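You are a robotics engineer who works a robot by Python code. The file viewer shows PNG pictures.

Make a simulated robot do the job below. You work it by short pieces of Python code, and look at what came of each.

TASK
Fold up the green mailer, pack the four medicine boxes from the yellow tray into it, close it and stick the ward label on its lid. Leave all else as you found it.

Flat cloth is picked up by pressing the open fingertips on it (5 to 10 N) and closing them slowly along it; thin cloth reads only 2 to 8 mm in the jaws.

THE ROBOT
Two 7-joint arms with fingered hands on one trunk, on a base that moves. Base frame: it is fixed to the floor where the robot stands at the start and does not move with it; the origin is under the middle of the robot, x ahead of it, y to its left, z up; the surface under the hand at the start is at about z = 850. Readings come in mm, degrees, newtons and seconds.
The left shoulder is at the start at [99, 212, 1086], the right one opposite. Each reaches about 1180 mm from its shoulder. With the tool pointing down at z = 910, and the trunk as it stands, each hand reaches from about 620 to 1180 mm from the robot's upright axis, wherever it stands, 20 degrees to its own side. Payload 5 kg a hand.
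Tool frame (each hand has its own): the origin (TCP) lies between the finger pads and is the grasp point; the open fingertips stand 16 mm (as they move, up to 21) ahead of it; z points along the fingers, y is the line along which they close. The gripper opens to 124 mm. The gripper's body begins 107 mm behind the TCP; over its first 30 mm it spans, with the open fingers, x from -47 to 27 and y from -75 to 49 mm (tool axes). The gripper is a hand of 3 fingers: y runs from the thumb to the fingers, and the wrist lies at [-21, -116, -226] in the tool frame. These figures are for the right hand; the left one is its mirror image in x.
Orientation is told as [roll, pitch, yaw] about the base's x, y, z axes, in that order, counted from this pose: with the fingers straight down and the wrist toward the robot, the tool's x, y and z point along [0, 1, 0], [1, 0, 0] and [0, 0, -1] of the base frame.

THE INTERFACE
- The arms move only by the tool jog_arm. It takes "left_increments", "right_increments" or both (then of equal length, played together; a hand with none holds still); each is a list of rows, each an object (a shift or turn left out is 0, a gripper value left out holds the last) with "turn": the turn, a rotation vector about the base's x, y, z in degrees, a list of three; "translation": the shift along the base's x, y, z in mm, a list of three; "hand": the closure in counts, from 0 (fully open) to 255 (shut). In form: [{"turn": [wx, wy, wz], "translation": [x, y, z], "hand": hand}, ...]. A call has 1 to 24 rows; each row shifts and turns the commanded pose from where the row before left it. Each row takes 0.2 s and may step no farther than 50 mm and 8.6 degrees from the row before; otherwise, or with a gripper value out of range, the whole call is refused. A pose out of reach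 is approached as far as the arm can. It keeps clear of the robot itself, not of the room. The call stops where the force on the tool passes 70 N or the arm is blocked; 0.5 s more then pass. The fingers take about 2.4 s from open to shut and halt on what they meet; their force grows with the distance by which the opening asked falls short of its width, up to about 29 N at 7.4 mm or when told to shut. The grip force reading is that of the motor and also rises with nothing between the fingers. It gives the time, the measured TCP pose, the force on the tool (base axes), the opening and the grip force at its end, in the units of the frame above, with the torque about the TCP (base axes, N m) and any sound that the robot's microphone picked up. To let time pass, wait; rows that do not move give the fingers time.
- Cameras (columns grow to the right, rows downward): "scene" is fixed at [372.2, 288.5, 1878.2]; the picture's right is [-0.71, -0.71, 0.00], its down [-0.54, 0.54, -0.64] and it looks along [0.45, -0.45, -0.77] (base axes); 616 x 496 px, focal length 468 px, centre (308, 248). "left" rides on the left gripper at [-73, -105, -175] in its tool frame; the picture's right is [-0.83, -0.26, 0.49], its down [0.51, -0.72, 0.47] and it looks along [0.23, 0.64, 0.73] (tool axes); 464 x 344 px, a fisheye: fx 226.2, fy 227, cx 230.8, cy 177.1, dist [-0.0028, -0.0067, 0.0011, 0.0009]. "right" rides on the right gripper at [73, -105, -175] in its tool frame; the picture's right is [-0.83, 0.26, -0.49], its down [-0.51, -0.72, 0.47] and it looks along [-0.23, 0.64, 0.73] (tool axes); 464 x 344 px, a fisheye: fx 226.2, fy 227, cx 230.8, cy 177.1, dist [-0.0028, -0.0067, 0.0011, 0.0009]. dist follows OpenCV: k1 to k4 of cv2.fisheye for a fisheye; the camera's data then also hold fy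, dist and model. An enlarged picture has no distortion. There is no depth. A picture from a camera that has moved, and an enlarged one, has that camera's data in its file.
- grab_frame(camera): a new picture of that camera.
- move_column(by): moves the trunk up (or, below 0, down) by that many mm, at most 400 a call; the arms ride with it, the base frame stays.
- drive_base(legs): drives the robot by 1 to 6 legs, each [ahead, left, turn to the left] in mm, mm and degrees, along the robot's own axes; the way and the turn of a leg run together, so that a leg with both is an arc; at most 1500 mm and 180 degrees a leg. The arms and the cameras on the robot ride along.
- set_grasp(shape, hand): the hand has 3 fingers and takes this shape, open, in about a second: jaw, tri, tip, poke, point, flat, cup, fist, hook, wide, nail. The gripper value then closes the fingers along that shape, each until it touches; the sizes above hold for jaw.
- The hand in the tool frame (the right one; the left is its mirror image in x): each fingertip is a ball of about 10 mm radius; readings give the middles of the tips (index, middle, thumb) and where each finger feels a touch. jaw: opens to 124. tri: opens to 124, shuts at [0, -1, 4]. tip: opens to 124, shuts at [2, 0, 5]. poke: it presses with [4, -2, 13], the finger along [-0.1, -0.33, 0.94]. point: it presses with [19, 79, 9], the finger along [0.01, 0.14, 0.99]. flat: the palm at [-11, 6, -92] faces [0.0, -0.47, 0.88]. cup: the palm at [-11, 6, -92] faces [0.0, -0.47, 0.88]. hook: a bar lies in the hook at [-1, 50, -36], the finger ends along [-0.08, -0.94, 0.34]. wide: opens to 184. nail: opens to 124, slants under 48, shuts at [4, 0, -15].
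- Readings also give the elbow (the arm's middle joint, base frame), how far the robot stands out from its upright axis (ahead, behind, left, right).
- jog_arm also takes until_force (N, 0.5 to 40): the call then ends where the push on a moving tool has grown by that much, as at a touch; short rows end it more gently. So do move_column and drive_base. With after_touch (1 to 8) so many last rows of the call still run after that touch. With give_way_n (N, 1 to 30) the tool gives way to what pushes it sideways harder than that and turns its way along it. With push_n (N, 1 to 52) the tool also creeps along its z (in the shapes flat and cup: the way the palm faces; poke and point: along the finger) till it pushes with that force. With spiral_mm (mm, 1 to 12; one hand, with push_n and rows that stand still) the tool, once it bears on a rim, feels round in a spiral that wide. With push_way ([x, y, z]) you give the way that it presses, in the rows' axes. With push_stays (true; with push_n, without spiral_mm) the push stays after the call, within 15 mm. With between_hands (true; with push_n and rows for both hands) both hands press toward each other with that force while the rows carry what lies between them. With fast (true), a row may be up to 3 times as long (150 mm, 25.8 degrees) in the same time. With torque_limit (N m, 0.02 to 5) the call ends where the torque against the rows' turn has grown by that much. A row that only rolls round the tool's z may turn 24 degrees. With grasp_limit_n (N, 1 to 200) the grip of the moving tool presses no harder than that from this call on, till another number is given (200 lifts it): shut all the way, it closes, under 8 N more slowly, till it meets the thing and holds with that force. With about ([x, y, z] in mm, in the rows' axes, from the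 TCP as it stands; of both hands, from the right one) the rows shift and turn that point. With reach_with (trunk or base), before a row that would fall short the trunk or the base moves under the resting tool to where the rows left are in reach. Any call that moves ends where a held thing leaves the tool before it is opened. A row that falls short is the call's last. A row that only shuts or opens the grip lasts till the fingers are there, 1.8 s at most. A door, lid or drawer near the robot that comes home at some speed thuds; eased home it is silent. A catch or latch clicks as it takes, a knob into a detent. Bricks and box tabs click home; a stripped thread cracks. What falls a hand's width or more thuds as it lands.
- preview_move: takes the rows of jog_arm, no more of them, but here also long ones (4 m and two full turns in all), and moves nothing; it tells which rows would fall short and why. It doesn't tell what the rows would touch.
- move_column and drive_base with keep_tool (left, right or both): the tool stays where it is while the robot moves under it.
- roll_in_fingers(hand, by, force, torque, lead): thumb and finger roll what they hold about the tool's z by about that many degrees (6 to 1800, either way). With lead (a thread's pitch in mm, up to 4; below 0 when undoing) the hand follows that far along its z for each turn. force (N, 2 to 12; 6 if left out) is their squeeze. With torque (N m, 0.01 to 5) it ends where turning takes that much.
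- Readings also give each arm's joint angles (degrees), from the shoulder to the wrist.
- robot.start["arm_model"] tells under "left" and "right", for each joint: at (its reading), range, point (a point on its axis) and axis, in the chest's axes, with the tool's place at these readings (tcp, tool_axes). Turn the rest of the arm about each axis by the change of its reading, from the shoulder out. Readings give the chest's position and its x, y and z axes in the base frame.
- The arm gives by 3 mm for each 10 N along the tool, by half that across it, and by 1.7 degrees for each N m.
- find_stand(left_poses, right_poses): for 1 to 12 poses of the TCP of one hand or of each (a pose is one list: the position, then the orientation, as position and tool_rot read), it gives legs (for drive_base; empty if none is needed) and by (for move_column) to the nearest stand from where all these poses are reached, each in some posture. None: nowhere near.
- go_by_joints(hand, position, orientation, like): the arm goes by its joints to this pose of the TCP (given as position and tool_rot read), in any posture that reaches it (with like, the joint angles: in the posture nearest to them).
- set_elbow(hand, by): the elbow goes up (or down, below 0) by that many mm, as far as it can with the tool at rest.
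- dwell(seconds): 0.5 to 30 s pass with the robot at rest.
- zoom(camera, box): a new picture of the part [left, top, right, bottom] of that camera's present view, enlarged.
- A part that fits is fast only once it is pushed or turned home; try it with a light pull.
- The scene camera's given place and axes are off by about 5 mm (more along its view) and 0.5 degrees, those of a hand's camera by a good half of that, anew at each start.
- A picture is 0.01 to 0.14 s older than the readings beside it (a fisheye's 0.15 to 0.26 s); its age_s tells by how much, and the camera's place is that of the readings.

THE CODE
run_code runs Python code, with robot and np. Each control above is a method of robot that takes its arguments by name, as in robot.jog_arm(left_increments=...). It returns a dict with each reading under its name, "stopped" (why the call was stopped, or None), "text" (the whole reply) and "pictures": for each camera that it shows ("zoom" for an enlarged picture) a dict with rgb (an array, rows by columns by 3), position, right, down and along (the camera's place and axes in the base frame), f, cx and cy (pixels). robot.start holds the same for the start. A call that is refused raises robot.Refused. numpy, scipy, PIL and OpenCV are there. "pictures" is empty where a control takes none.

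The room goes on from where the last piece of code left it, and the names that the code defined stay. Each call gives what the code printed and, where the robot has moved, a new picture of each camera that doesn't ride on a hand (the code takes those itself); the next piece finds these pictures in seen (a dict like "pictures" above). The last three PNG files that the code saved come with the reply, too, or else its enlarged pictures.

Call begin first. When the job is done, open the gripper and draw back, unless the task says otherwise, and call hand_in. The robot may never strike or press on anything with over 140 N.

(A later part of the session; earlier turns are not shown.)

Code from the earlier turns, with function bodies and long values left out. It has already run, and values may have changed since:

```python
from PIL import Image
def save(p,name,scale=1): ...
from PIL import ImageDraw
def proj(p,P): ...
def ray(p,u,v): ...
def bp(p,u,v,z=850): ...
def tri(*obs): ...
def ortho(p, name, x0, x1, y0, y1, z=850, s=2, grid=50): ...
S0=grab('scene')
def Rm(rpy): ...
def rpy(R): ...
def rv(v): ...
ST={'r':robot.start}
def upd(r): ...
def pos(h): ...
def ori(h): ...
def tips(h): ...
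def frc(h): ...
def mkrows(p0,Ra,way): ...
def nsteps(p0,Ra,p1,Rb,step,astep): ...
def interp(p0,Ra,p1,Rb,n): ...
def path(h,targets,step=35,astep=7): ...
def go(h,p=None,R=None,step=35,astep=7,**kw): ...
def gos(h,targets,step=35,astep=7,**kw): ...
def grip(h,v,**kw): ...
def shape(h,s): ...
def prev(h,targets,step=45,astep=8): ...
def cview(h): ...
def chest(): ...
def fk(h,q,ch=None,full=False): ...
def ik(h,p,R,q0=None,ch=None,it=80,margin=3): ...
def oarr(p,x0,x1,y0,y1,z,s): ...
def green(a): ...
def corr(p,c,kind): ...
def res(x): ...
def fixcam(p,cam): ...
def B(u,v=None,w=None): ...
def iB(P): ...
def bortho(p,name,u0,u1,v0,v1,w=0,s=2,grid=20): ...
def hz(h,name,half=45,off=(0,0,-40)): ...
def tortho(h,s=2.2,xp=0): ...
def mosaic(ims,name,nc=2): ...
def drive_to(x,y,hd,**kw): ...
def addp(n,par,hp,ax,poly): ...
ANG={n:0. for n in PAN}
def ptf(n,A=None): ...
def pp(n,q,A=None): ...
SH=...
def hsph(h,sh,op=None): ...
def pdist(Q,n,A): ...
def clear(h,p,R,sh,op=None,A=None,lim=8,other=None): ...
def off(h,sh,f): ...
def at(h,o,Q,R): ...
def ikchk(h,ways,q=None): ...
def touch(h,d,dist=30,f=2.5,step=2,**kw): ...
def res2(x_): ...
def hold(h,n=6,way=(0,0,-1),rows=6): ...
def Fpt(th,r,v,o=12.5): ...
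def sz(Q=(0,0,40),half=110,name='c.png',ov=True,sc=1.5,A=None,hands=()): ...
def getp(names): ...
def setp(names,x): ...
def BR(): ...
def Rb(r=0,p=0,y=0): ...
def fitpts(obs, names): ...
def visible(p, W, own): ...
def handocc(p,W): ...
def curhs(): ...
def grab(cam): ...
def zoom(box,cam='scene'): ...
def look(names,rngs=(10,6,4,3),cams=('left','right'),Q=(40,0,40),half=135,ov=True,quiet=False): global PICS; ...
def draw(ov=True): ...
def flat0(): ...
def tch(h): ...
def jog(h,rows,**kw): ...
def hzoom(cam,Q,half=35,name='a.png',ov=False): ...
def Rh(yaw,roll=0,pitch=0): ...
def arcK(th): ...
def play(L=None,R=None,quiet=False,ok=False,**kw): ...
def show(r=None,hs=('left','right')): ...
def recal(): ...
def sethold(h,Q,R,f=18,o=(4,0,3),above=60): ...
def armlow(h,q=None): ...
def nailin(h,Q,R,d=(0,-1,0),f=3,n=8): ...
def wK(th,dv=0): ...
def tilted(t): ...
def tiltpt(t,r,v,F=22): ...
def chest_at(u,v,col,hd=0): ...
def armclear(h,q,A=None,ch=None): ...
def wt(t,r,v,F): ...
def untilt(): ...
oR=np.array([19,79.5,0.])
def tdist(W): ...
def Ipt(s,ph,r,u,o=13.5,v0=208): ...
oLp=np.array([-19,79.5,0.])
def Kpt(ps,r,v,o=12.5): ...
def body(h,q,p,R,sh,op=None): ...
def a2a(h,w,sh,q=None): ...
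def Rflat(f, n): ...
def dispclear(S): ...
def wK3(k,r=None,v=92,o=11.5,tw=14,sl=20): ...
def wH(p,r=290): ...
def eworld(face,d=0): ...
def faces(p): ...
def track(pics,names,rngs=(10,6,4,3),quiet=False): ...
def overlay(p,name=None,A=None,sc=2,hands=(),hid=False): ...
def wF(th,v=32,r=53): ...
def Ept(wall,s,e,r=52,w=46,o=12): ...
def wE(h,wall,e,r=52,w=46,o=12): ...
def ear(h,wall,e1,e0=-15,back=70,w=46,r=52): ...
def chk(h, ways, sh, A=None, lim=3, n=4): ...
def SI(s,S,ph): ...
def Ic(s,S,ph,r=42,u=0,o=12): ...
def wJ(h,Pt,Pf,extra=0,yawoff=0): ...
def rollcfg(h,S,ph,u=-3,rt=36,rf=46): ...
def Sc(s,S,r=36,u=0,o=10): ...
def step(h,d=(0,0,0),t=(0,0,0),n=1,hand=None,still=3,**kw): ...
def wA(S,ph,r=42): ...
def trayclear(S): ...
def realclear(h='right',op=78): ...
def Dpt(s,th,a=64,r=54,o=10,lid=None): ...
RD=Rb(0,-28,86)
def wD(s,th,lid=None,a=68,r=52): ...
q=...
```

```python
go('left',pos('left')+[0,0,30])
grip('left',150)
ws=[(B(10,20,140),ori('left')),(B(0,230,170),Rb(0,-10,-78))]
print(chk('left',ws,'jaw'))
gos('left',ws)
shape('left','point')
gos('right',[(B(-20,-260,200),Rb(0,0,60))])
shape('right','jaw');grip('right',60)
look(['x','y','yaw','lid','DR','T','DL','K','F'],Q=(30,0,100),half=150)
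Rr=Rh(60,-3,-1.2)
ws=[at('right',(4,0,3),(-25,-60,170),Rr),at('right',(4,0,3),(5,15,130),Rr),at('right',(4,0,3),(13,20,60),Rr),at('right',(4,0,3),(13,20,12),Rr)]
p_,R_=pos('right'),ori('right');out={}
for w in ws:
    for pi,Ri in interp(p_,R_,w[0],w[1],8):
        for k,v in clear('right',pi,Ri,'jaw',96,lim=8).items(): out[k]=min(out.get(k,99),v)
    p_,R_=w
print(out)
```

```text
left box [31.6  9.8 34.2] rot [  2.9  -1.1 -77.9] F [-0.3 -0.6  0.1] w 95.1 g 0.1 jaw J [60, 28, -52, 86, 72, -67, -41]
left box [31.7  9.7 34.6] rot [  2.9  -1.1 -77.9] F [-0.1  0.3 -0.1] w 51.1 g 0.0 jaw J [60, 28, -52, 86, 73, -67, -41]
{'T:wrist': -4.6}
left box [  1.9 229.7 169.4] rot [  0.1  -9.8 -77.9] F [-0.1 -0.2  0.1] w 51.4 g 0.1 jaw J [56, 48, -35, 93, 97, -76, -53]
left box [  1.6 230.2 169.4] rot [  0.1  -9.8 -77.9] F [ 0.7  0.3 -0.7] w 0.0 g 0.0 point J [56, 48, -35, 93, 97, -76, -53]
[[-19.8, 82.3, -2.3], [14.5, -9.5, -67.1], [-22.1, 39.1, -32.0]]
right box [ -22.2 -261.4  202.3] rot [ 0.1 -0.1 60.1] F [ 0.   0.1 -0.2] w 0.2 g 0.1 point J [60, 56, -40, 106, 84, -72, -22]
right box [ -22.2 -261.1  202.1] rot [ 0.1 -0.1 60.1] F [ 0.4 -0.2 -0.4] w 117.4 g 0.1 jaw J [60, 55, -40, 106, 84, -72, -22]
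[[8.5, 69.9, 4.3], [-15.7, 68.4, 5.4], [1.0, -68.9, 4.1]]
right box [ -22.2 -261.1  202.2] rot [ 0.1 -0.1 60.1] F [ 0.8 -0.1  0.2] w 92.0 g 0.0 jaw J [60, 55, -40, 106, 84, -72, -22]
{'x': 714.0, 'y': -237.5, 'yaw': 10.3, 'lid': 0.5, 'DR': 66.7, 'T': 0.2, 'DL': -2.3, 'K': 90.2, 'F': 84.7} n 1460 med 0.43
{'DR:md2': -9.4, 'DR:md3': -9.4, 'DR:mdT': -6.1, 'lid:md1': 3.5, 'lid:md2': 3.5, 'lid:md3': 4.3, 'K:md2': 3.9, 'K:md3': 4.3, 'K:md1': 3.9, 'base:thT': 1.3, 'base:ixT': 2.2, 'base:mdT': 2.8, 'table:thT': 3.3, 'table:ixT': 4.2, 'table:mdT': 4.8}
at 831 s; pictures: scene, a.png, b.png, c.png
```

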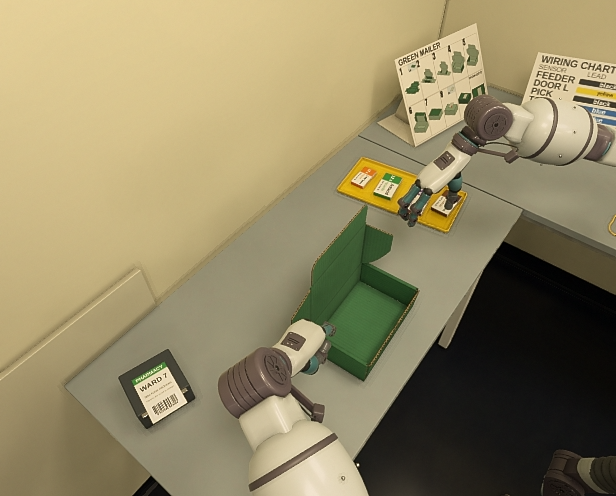

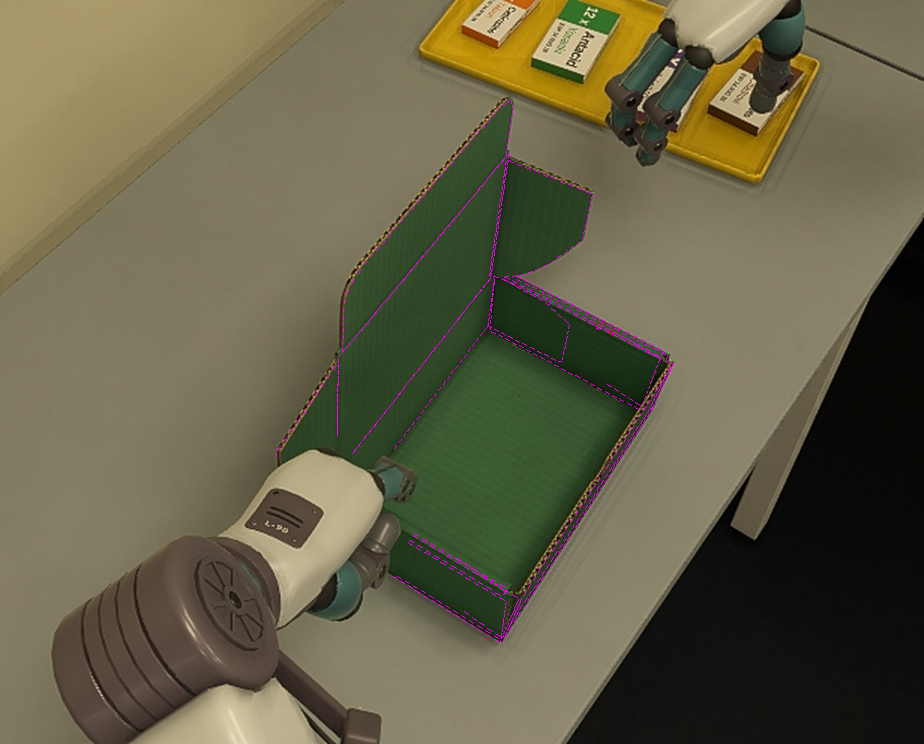

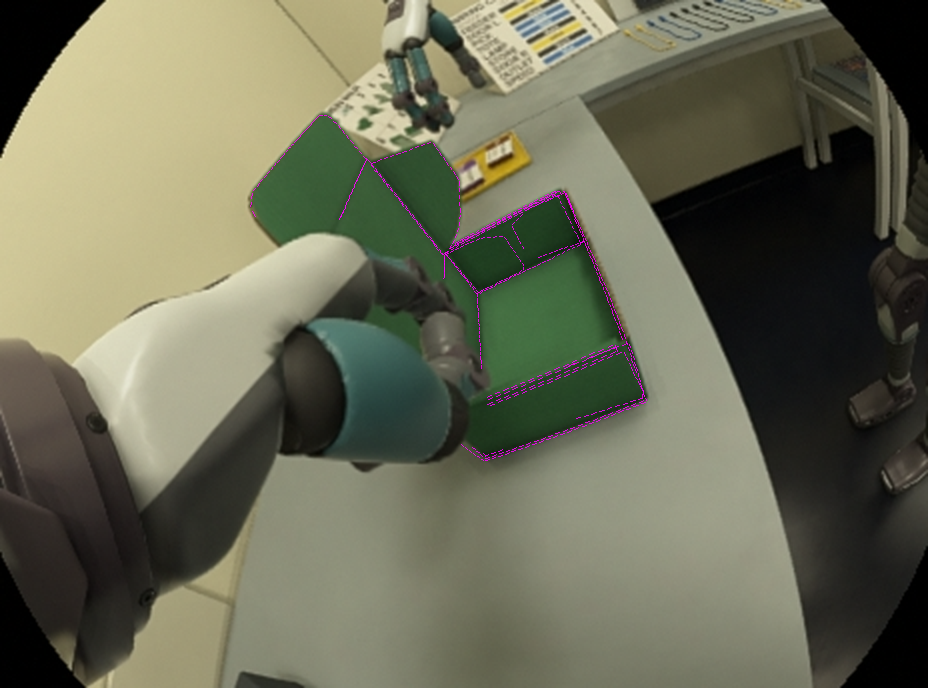

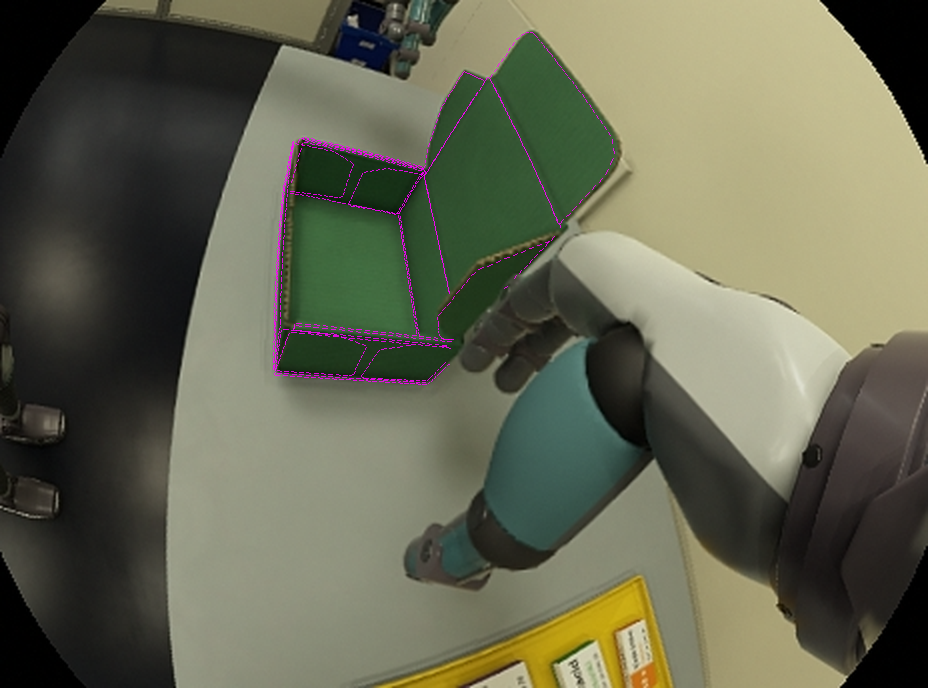

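```python
def chk2(h,ws,sh,op=None,lim=8,A=None,skip=('base','table'),start=None):
    p_,R_=(pos(h),ori(h)) if start is None else start;out={}
    o='left' if h=='right' else 'right';so=ST['r'][o+'_shape']
    for w in ws:
        for pi,Ri in interp(p_,R_,w[0],w[1],max(3,int(np.linalg.norm(w[0]-p_)/12))):
            for k,v in clear(h,pi,Ri,sh,op,A=A,lim=lim,other=(o,pos(o),ori(o),so if (so in SH or so in('jaw','tip')) else 'jaw',ST['r'][o+'_width'] if so in('jaw','tip') else None)).items():
                if not k.startswith(skip): out[k]=min(out.get(k,99),v)
        p_,R_=w[0],w[1]
    return out
ws=[at('right',(4,0,3),(-80,-220,190),Rr),at('right',(4,0,3),(-70,-60,170),Rr),at('right',(4,0,3),(0,15,130),Rr),at('right',(4,0,3),(10,18,60),Rr)]
c=chk2('right',ws,'jaw',96);print(c)
if min(c.values(),default=9)>2:
    gos('right',ws);sethold('right',(10,18),Rr,f=24,above=50);print(tch('right'))
ws=[at('left',oLp,(20,225,170),Rb(0,-10,-78)),at('left',oLp,(108,222,160),Rb(0,-28,-86)),at('left',oLp,(108,170,147),Rb(0,-28,-86))]
c=chk2('left',ws,'point');print(c)
if min(c.values(),default=9)>2: gos('left',ws)
look(['x','y','yaw','lid','DL','K'],Q=(30,0,100),half=150);print(frc('right'))
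```

```text
{'K:md2': 7.3, 'K:md3': 7.3, 'lid:md1': 6.5, 'lid:md2': 6.5, 'lid:md3': 7.3}
right box [13.3 15.2 63.9] rot [-2.9 -1.2 60.3] F [ 0.4 -0.1  0.3] w 92.9 g 0.0 jaw J [61, 28, -56, 97, 56, -64, -8]
[13.9 17.7 17.5] F [ 0.5  0.2 21. ] tch [array([34.1, 78.9,  2. ]), array([52.6, 62.8,  2.6]), array([-22.8, -38. ,   2.3])] 
[array([34.1, 78.9,  2. ]), array([52.6, 62.8,  2.6]), array([-22.8, -38. ,   2.3])]
{}
left box [123.6 239.1 109.3] rot [ -0.1 -28.2 -86.1] F [-0.3  0.3  0.3] w 0.0 g 0.1 point J [66, 31, -32, 49, 108, -87, -87]
{'x': 713.9, 'y': -237.9, 'yaw': 10.2, 'lid': 0.1, 'DL': 1.3, 'K': 90.4} n 1074 med 0.49
[-0.4  0.1 22.1]
at 843 s; pictures: scene, a.png, b.png, c.png
```

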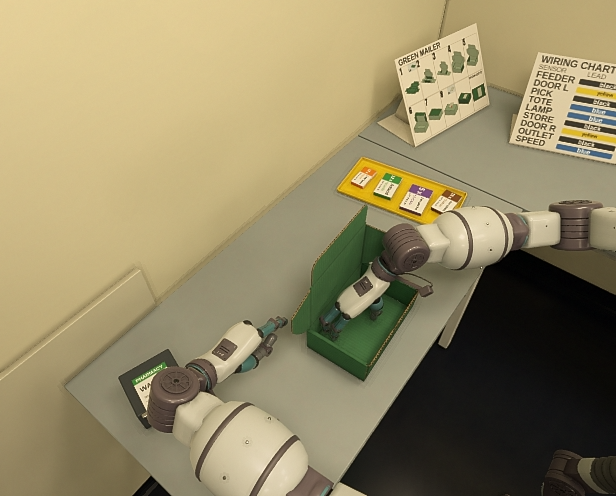

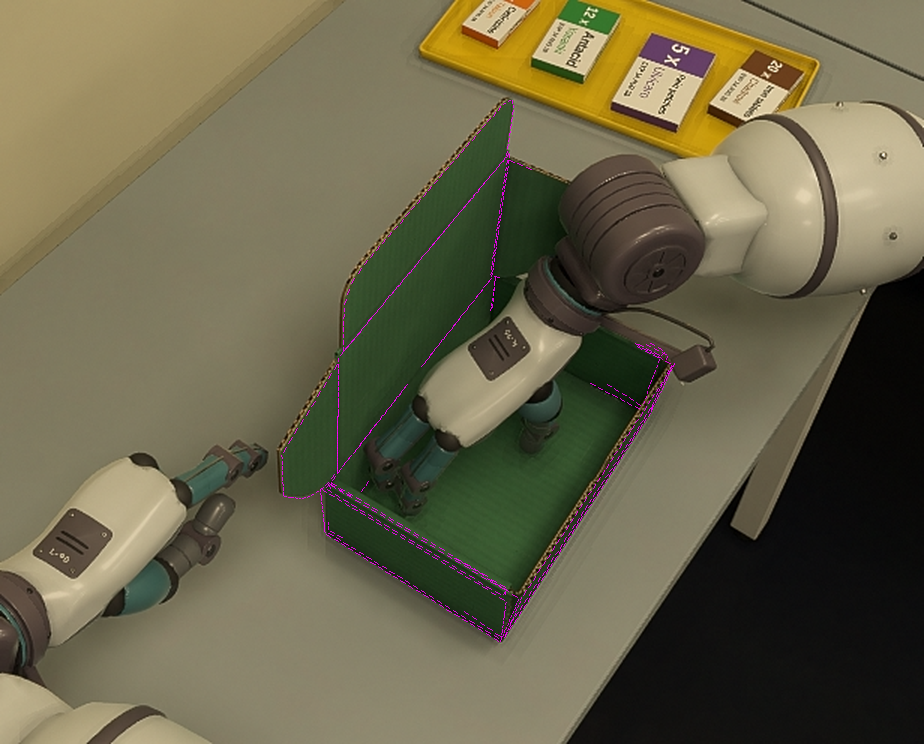

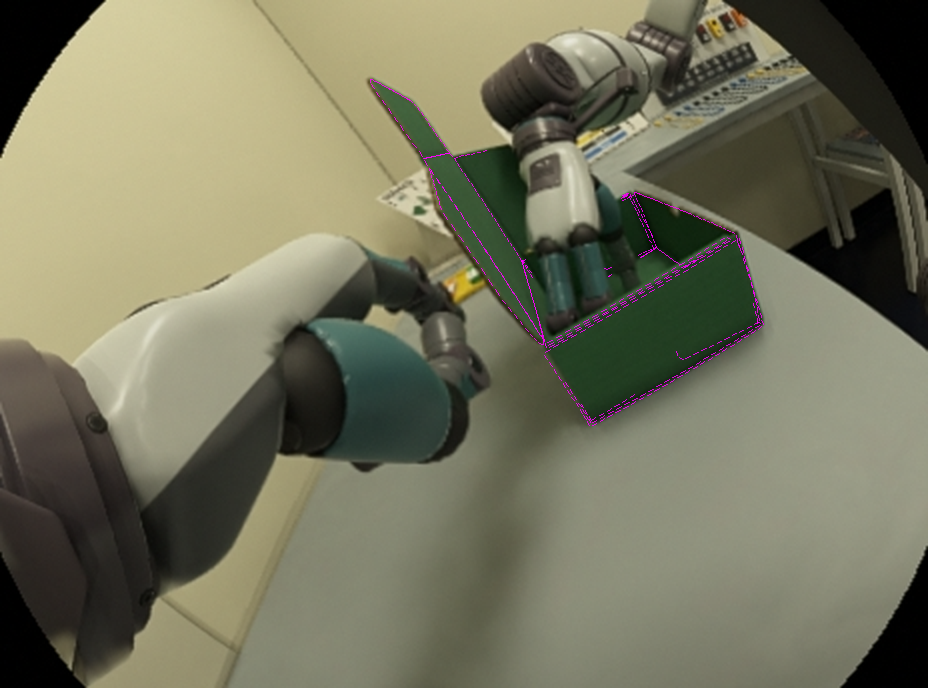

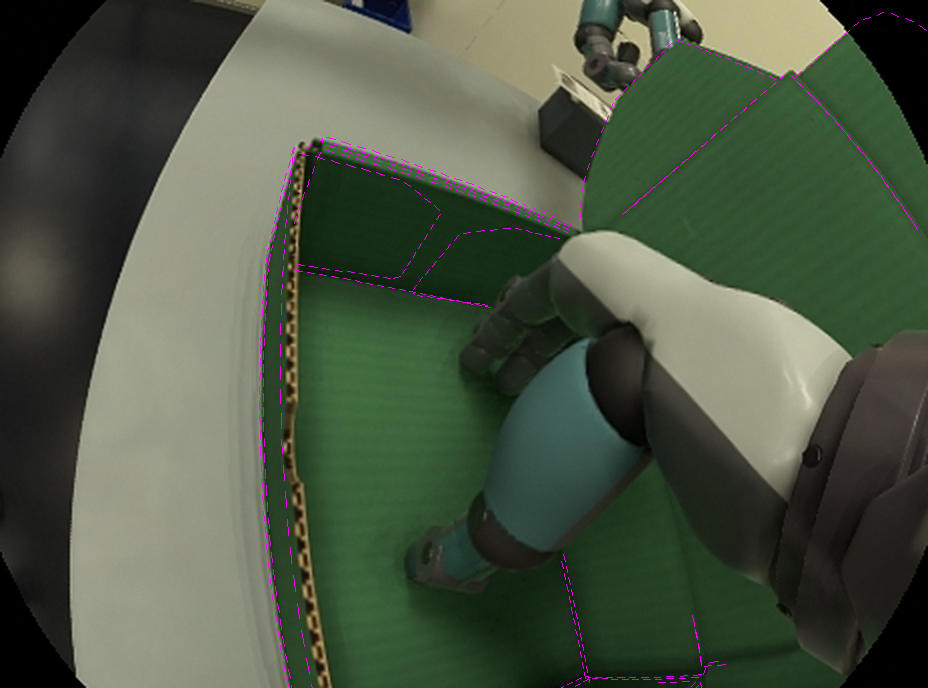

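```python
play(L=[wD(1,th,lid=np.interp(th,[-5,15,45],[0,10,13]),a=66) for th in np.arange(-5,51,5)])
ANG.update({'DL':45,'lid':14});look(['x','y','yaw','lid','DL','DR'],Q=(50,40,130),half=130);print(tch('left'),frc('left'),frc('right'))
```

```text
left box [ 47.2 231.2  94.7] rot [ -0.1 -28.1 -85.6] F [1.7 1.7 0.7] w 119.1 g 0.1 point J [54, 38, -29, 70, 110, -82, -80]
{'x': 713.8, 'y': -238.0, 'yaw': 10.3, 'lid': 11.2, 'DL': 49.4, 'DR': 22.6} n 985 med 0.56
[array([ 27.3, 151.8, 127.5]), None, None] [1.5 1.1 1.4] [-0.8 -0.1 22.3]
at 846 s; pictures: scene, a.png, b.png, c.png
```

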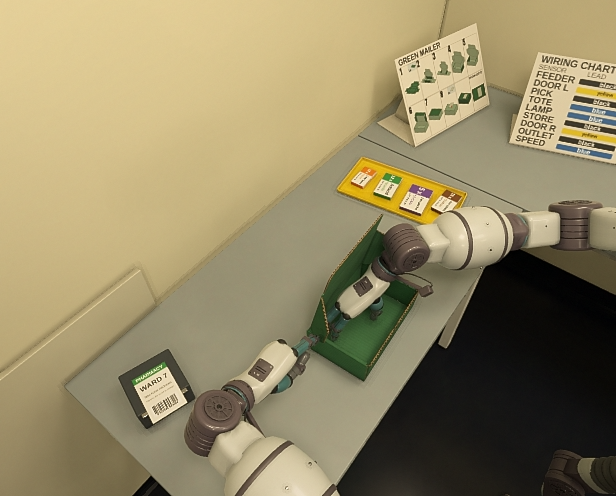

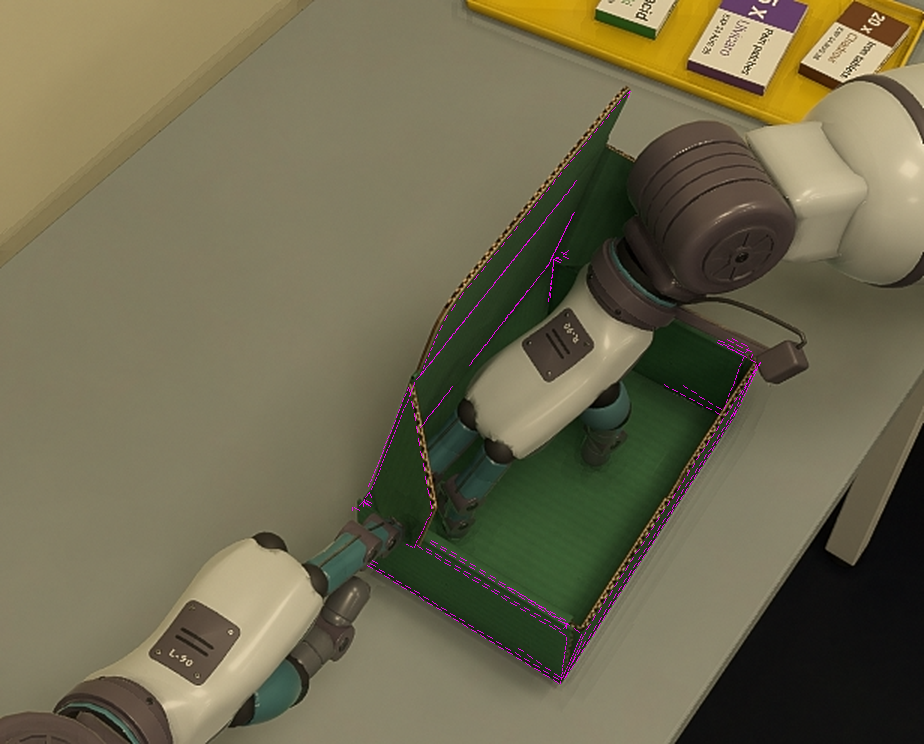

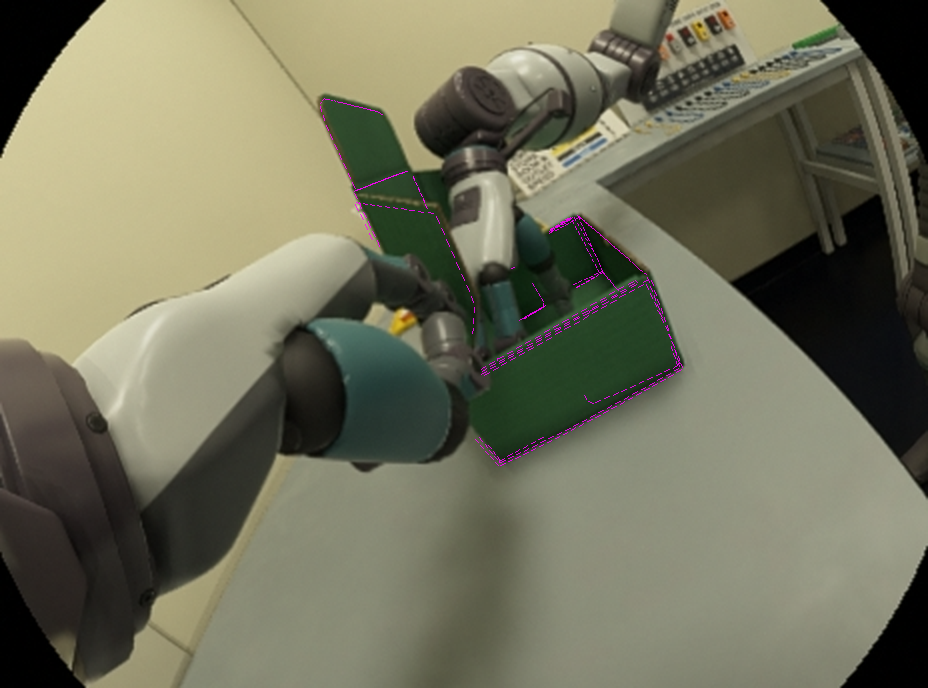

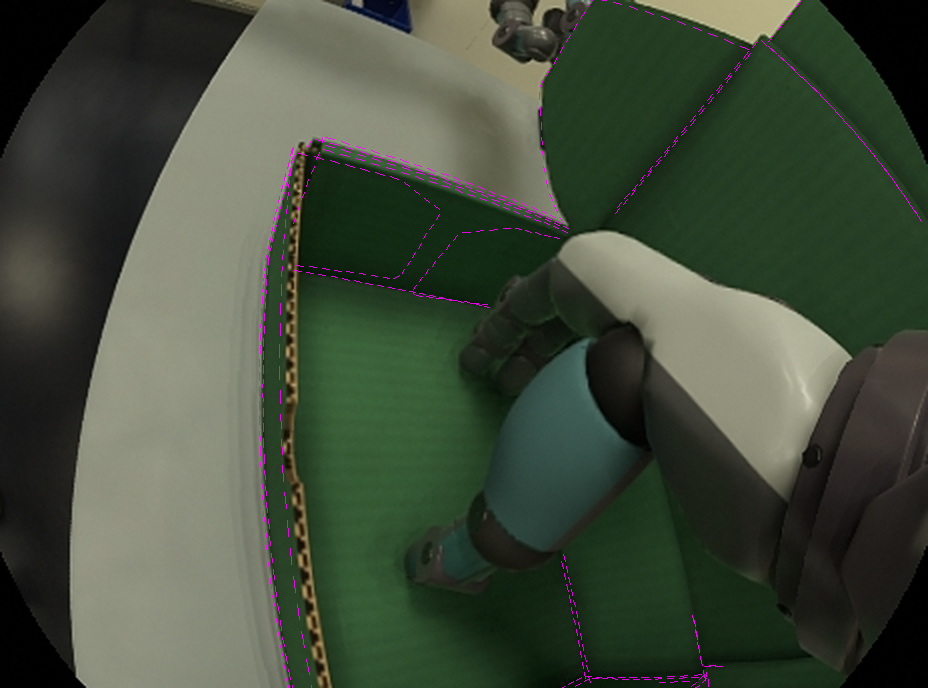

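```python
ANG['DR']=67
play(L=[wD(1,th,lid=np.interp(th,[50,100],[10,2]),a=66,r=51) for th in np.arange(55,101,5)])
ANG.update({'DL':99,'lid':3});look(['lid','DL'],Q=(50,40,130),half=130);print(tch('left'),frc('left'),frc('right'))
import shutil;shutil.copy('a.png','d.png')
play(L=[wD(1,th,lid=2,a=66,r=51) for th in np.arange(95,49,-5)])
gos('left',[at('left',oLp,(30,230,170),Rb(0,-20,-80))])
go('right',pos('right')+[0,0,30]);grip('right',130)
ANG.update({'DL':68,'lid':1})
ws=[at('right',(4,0,3),(0,15,130),Rr),at('right',(4,0,3),(-70,-60,170),Rr),at('right',(4,0,3),(-80,-220,200),Rr)]
print(chk2('right',ws,'jaw',60));gos('right',ws)
look(['x','y','yaw','lid','DR','T','DL','K','F'],Q=(30,0,100),half=150)
```

```text
left box [ 36.7 187.4 102.3] rot [  0.1 -27.6 -86. ] F [-0.3  1.4 -0.1] w 119.1 g 0.1 point J [52, 37, -30, 75, 108, -78, -75]
{'lid': 3.5, 'DL': 102.0} n 987 med 0.49
[array([ 27.6, 107.5, 135.7]), None, None] [0.2 1.8 0.1] [-0.9 -0.5 20.9]
left box [ 59.4 229.5 104.6] rot [ -0.  -28.4 -86. ] F [-0.8 -0.8  0.4] w 119.1 g 0.1 point J [56, 37, -30, 67, 110, -82, -80]
left box [ 36.3 305.6 142.7] rot [ -0.  -19.8 -80.2] F [-0.  -0.7 -0.4] w 119.1 g 0.0 point J [55, 46, -29, 76, 107, -80, -71]
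right box [15.  17.6 34.7] rot [-3.1 -1.1 59.8] F [-0.   0.4  0. ] w 93.5 g 0.0 jaw J [59, 28, -56, 95, 54, -62, -9]
right box [13.6 17.6 36.5] rot [-3.1 -1.1 59.8] F [ 0.7 -0.6 -0.4] w 60.4 g 0.0 jaw J [59, 28, -56, 95, 54, -62, -8]
{}
right box [ -76.3 -222.1  202.3] rot [-3.  -1.2 59.9] F [ 1.  -0.8 -0.4] w 60.4 g 0.2 jaw J [56, 58, -41, 118, 78, -68, -14]
{'x': 714.5, 'y': -236.6, 'yaw': 9.9, 'lid': 0.5, 'DR': 66.1, 'T': 0.6, 'DL': 66.0, 'K': 90.8, 'F': 85.0} n 1702 med 0.37
at 860 s; pictures: scene, a.png, b.png, c.png
```

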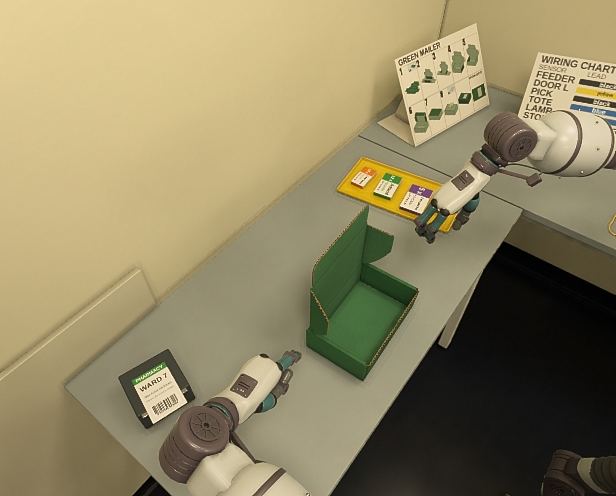

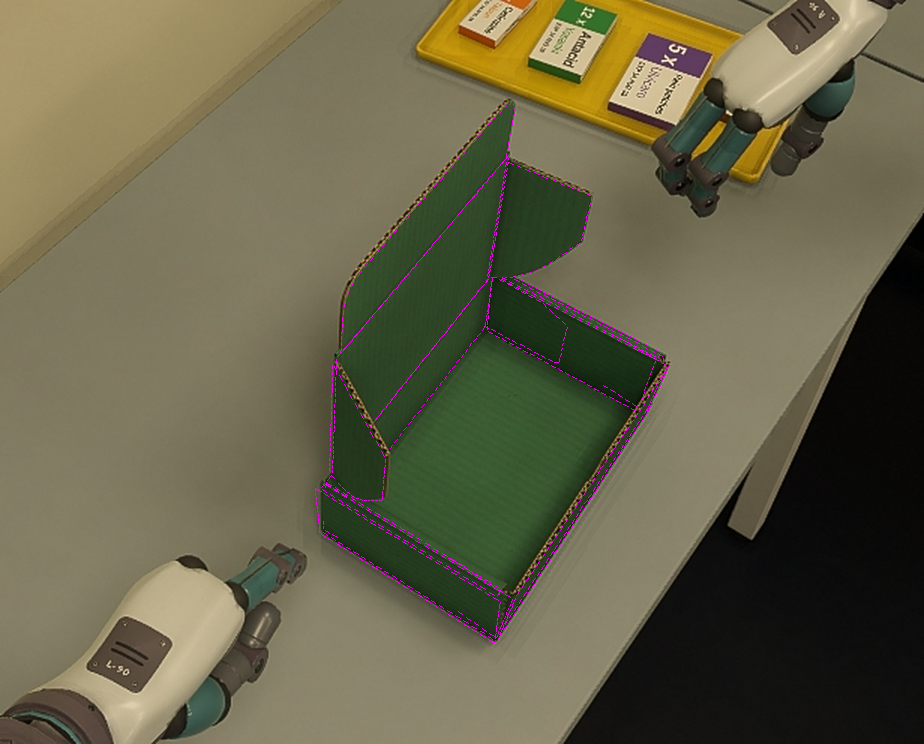

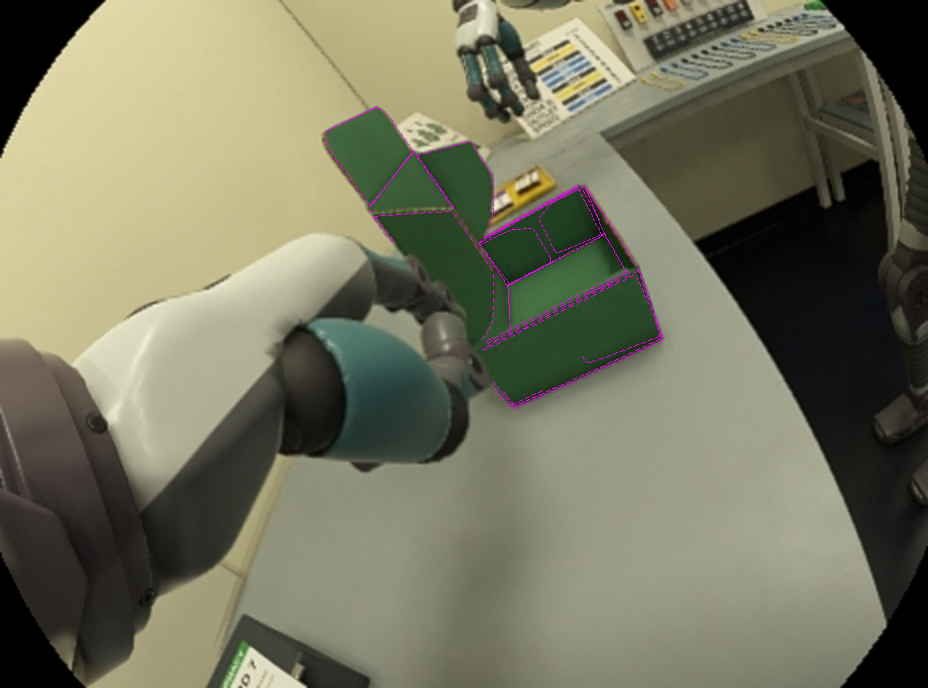

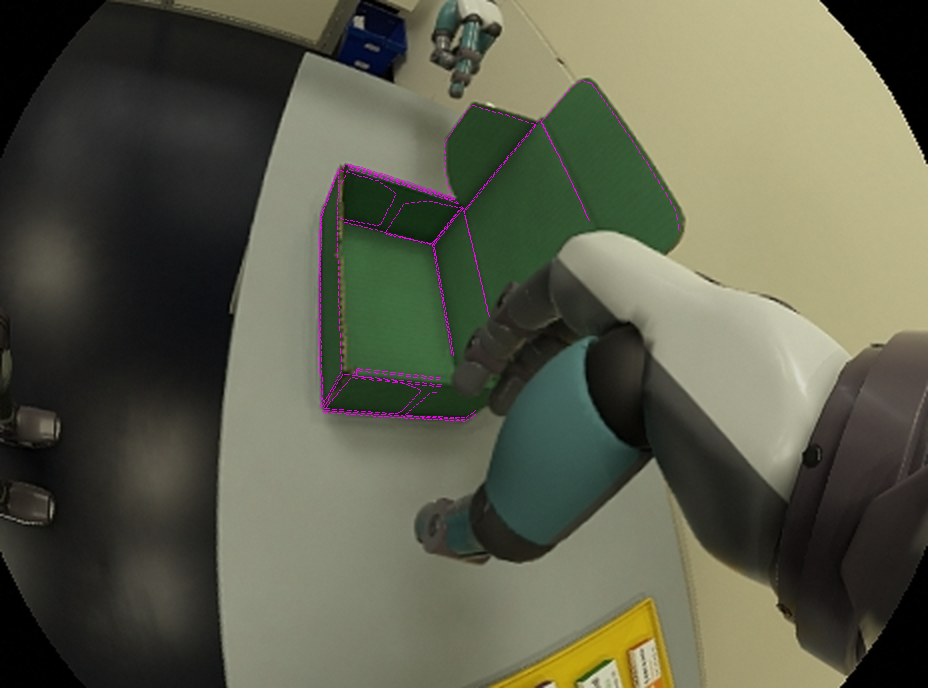

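```python
gos('right',[(B(-100,-330,230),Rb(0,0,30)),(np.array([780,-800,1060.]),Rm([0,0,10]))])
uv=proj(S0,np.array([940,-700,860.]));zs=zoom([uv[0]-70,uv[1]-50,uv[0]+70,uv[1]+50]);save(zs,'a.png',2)
pr=grab('right');save(pr,'b.png',2)
print(zs['rgb'].shape)
```

```text
right box [ -32.2 -566.2  209.8] rot [ 0.1  0.  -0.3] F [ 0.4  0.9 -0.3] w 60.4 g 0.0 jaw J [44, 82, -32, 105, 68, -56, 25]
(496, 616, 3)
at 863 s; pictures: scene, a.png, b.png
```

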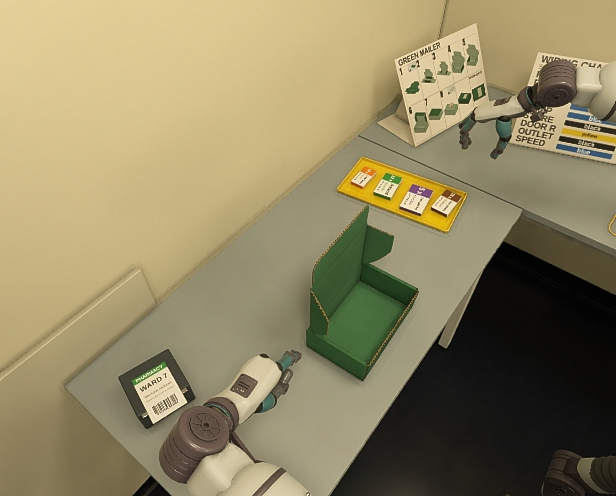

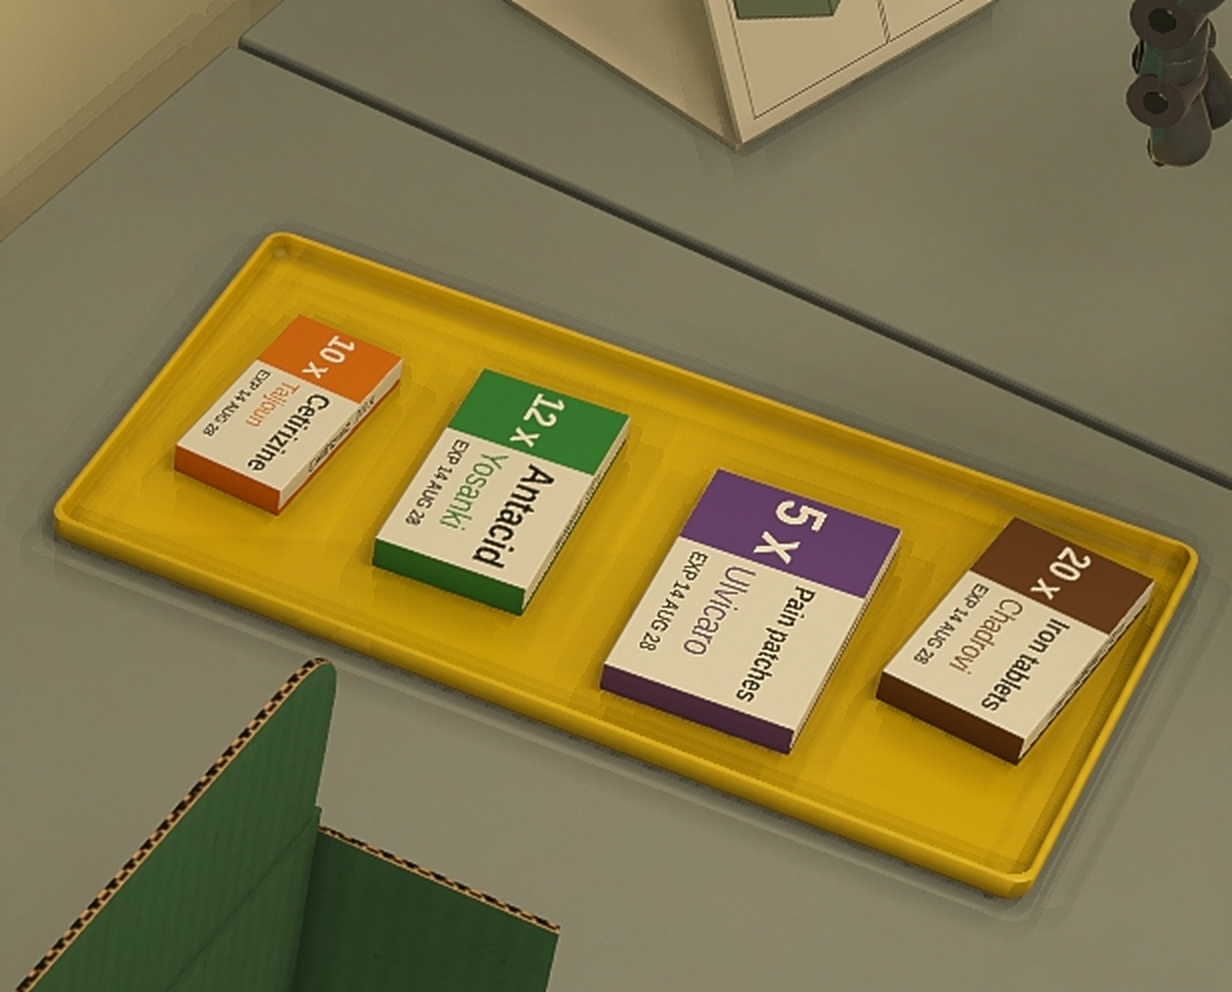

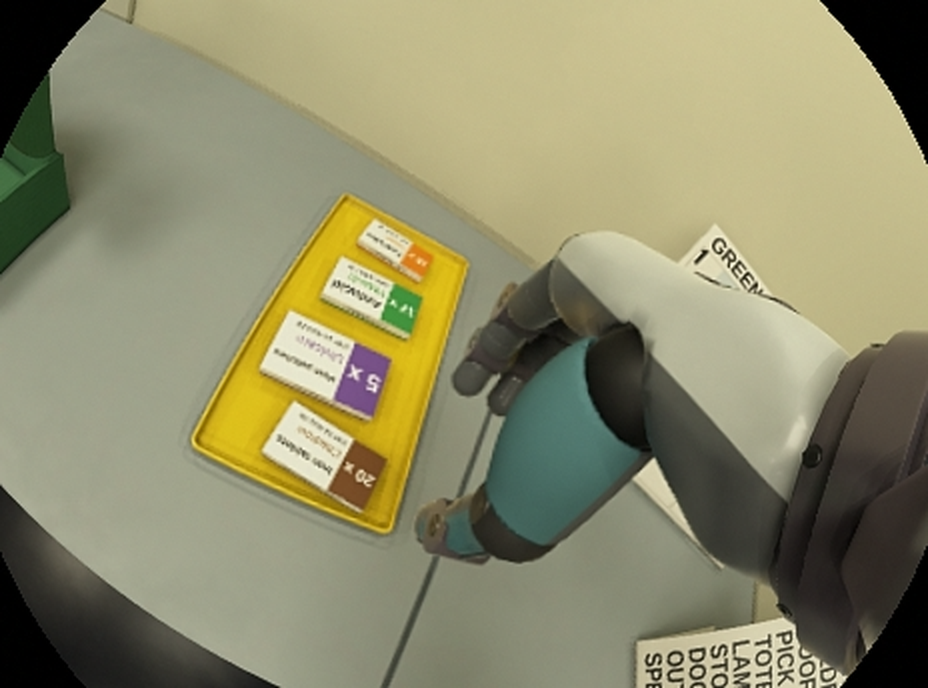

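```python
zr=zoom([90,90,270,270],'right');save(zr,'a.png',2.4);print(zr['rgb'].shape)
zc=zoom([385,15,500,150]);save(zc,'b.png',2)
```

```text
(464, 464, 3)
at 863 s; pictures: a.png, b.png
```

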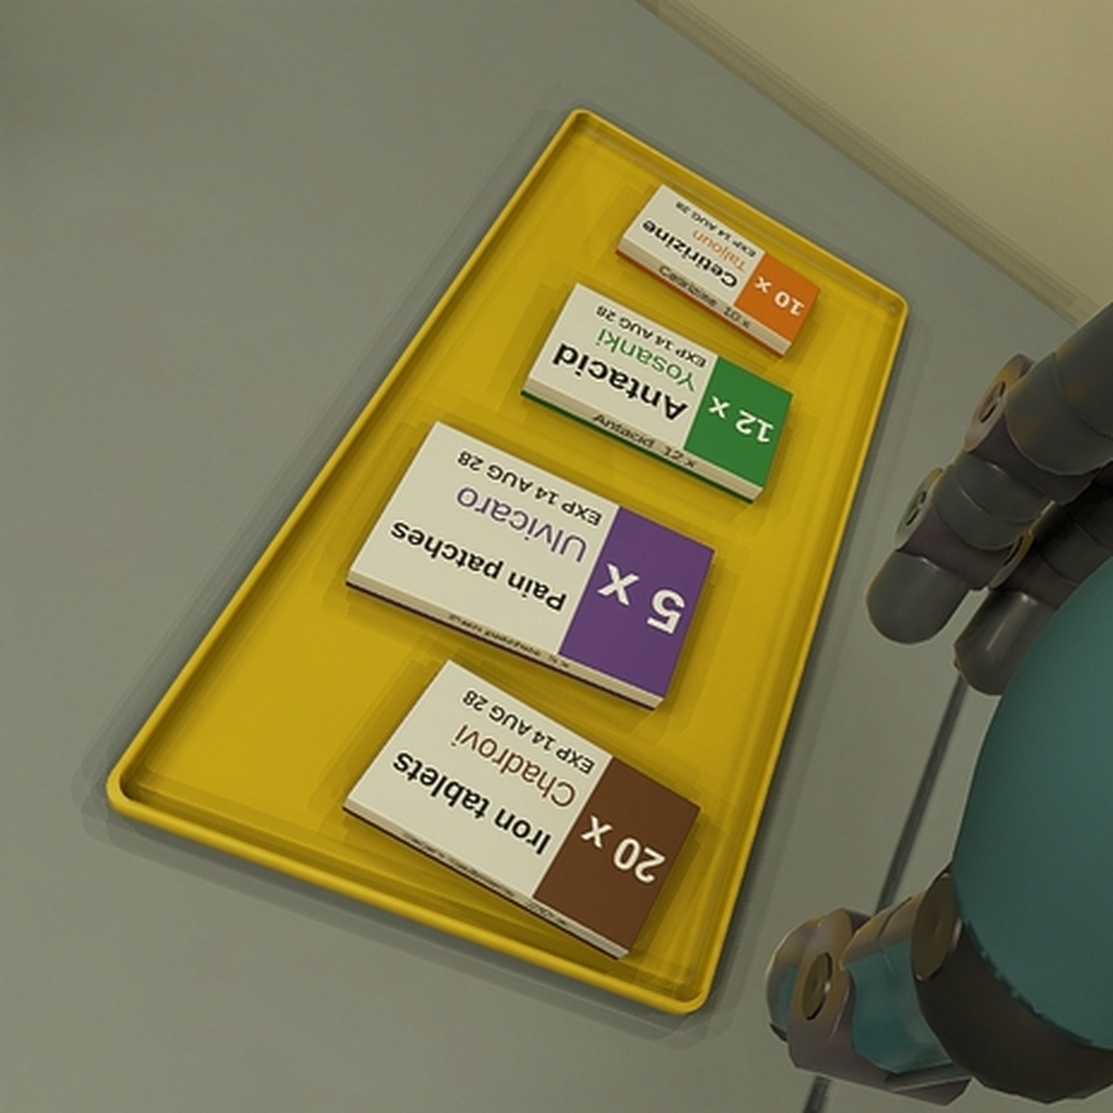

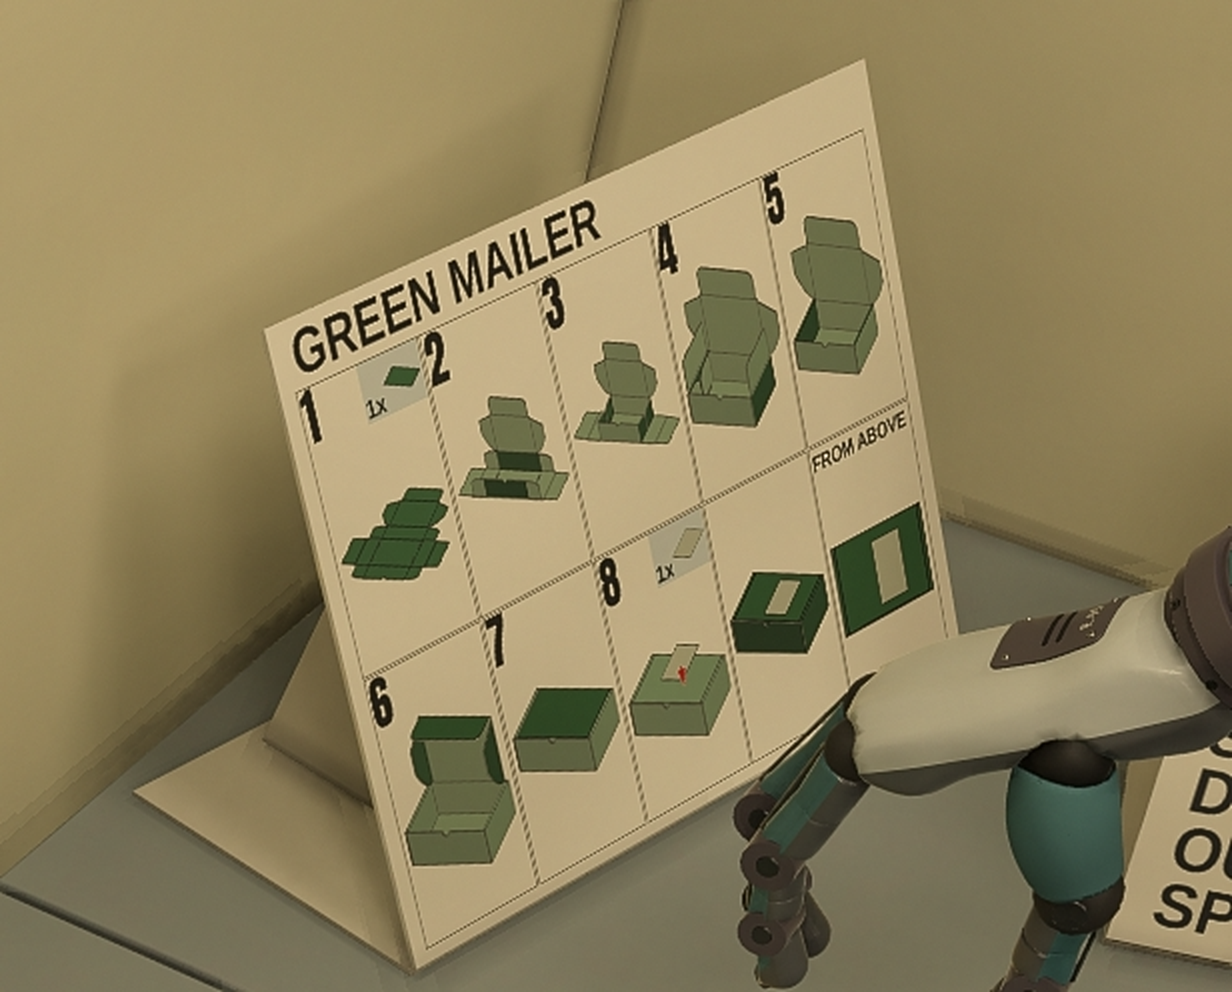

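```python
OB={'orange':([(175,446),(280,491),(404,358),(301,315)],[(662,185),(621,238),(790,341),(820,287)],[(175,470),(279,514)]),
'green':([(373,538),(524,589),(630,415),(484,369)],[(577,284),(525,378),(760,487),(793,391)],[(373,569),(522,616)]),
'purple':([(602,663),(791,730),(902,528),(718,469)],[(436,421),(348,570),(665,698),(715,548)],[(601,691),(789,754)]),
'brown':([(877,674),(1022,737),(1154,580),(1015,517)],[(449,659),(344,802),(628,952),(700,806)],[(877,701),(1019,764)])}
MED={}
for n,(a,b,c) in OB.items():
    P=[];E=[]
    for (u1,v1),(u2,v2) in zip(a,b):
        X,e=tri((zs,u1/2-.25,v1/2-.25),(zr,u2/2.4-.3,v2/2.4-.3));P.append(X);E.append(e[0])
    P=np.array(P);c0=P.mean(0);ex=(P[0]-P[1]+P[3]-P[2])/2;ey=(P[0]-P[3]+P[1]-P[2])/2
    hs=[]
    for X,(u,v) in zip(P[:2],c):
        hh=np.arange(5,40,.1);d=[np.linalg.norm(proj(zs,X-[0,0,h_])-np.array([u/2-.25,v/2-.25])) for h_ in hh];hs.append(hh[np.argmin(d)])
    yaw=np.degrees(np.arctan2(-ey[0],ey[1]))
    MED[n]=dict(c=c0,W=np.linalg.norm(ex[:2]),L=np.linalg.norm(ey[:2]),yaw=yaw,H=np.mean(hs),P=P)
    print(n,c0,'W',round(MED[n]['W'],1),'L',round(MED[n]['L'],1),'yaw',round(yaw,1),round(np.degrees(np.arctan2(ex[1],ex[0])),1),'H',np.round(hs,1),'err',E);print(P.round(1).tolist())
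for (u1,v1),(u2,v2) in [((60,510),(577,112)),((1020,882),(112,787)),((1195,553),(700,1003)),((278,236),(908,300))]:
    print(tri((zs,u1/2-.25,v1/2-.25),(zr,u2/2.4-.3,v2/2.4-.3)))
```

```text
orange [1071.5 -664.8  863.6] W 45.1 L 88.9 yaw 9.2 9.2 H [14.7 12.9] err [np.float64(2.4), np.float64(1.4), np.float64(2.3), np.float64(2.6)]
[[1086.7, -617.2, 862.5], [1042.1, -624.7, 862.6], [1056.4, -712.1, 865.0], [1100.9, -705.1, 864.2]]
green [ 988.4 -686.3  864.6] W 58.6 L 104.0 yaw 16.6 15.8 H [17.  13.9] err [np.float64(1.7), np.float64(0.8), np.float64(1.3), np.float64(2.5)]
[[1001.8, -628.5, 863.5], [945.3, -644.5, 864.1], [975.1, -744.2, 865.7], [1031.3, -728.3, 865.2]]
purple [ 886.1 -699.9  863.6] W 69.9 L 115.5 yaw 16.3 16.3 H [14.7 11.9] err [np.float64(1.3), np.float64(0.7), np.float64(1.3), np.float64(1.9)]
[[903.5, -634.9, 863.5], [836.3, -654.1, 863.4], [868.9, -765.3, 863.9], [935.9, -745.3, 863.7]]
brown [ 810.  -751.7  864. ] W 55.7 L 100.0 yaw 6.6 6.9 H [13.2 12.3] err [np.float64(1.1), np.float64(0.4), np.float64(0.5), np.float64(1.2)]
[[832.3, -698.7, 862.4], [776.2, -705.5, 864.7], [788.4, -804.6, 864.4], [843.0, -798.1, 864.4]]
(array([1094.3, -563.6,  859.1]), [np.float64(1.1), np.float64(1.1)])
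(array([ 742.8, -654.3,  858.4]), [np.float64(1.7), np.float64(1.7)])
(array([ 790.1, -835.7,  856.8]), [np.float64(1.6), np.float64(1.6)])
(array([1143.8, -742.6,  858.1]), [np.float64(3.9), np.float64(3.9)])
at 863 s; pictures: none, as the robot has not moved
```

```python
def Rg(yaw): return Rm([0,0,yaw])@rv([0,-2.5,0])@rv([-1.8,0,0])
def corners(m,dz=0):
    R=rv([0,0,m['yaw']]);return np.array([m['c']+R@np.array([a*m['W']/2,b*m['L']/2,dz]) for a,b in((1,1),(-1,1),(-1,-1),(1,-1))])
def medview(n,name='a.png',cam='right',half=48,sc=2,extra=()):
    m=MED[n];p=grab(cam);uv=proj(p,m['c']);z=zoom([max(0,uv[0]-half),max(0,uv[1]-half),min(464,uv[0]+half),min(344,uv[1]+half)],cam)
    I=Image.fromarray(z['rgb']).resize((int(z['rgb'].shape[1]*sc),int(z['rgb'].shape[0]*sc)),Image.LANCZOS);d=ImageDraw.Draw(I)
    for k in (n,)+tuple(extra):
        for q in (proj(z,corners(MED[k]))+.5)*sc: d.ellipse([q[0]-3,q[1]-3,q[0]+3,q[1]+3],outline=(255,0,255))
    I.save(name);return z
cnt=lambda op:int(round((124-op)/0.49))
m=MED['orange'];R=Rg(m['yaw'])
tg=[(np.array([960,-690,1020.]),R),(np.array([m['c'][0],m['c'][1],925]),R)]
ikchk('right',tg)
gos('right',tg);grip('right',cnt(58));print(ST['r']['right_fingertips'],np.round(tips('right'),1))
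z1=medview('orange',extra=('green',));sz(iB(m['c']),half=35,name='b.png',ov=False,sc=2)
```

```text
[ 64  51 -40  80  50 -65  18] 0.0 0.0
[ 73  35 -44  46  49 -52   3] 0.0 0.0
right box [ 280.7 -483.8   71.3] rot [-2.7 -1.8 -0.5] F [ 0.  -0.3  0. ] w 60.4 g 0.1 jaw J [72, 35, -43, 47, 48, -52, 4]
right box [ 279.8 -483.3   72.5] rot [-2.7 -1.9 -0.5] F [0.2 0.4 0.7] w 58.7 g 0.1 jaw J [72, 35, -43, 47, 48, -52, 4]
[[8.6, 37.5, 5.4], [-16.3, 38.6, 5.0], [0.1, -39.6, 2.8]] [[1108.7 -650.4  918.7]
 [1113.8 -674.8  920.4]
 [1034.  -671.3  919.2]]
at 868 s; pictures: scene, a.png, b.png
```

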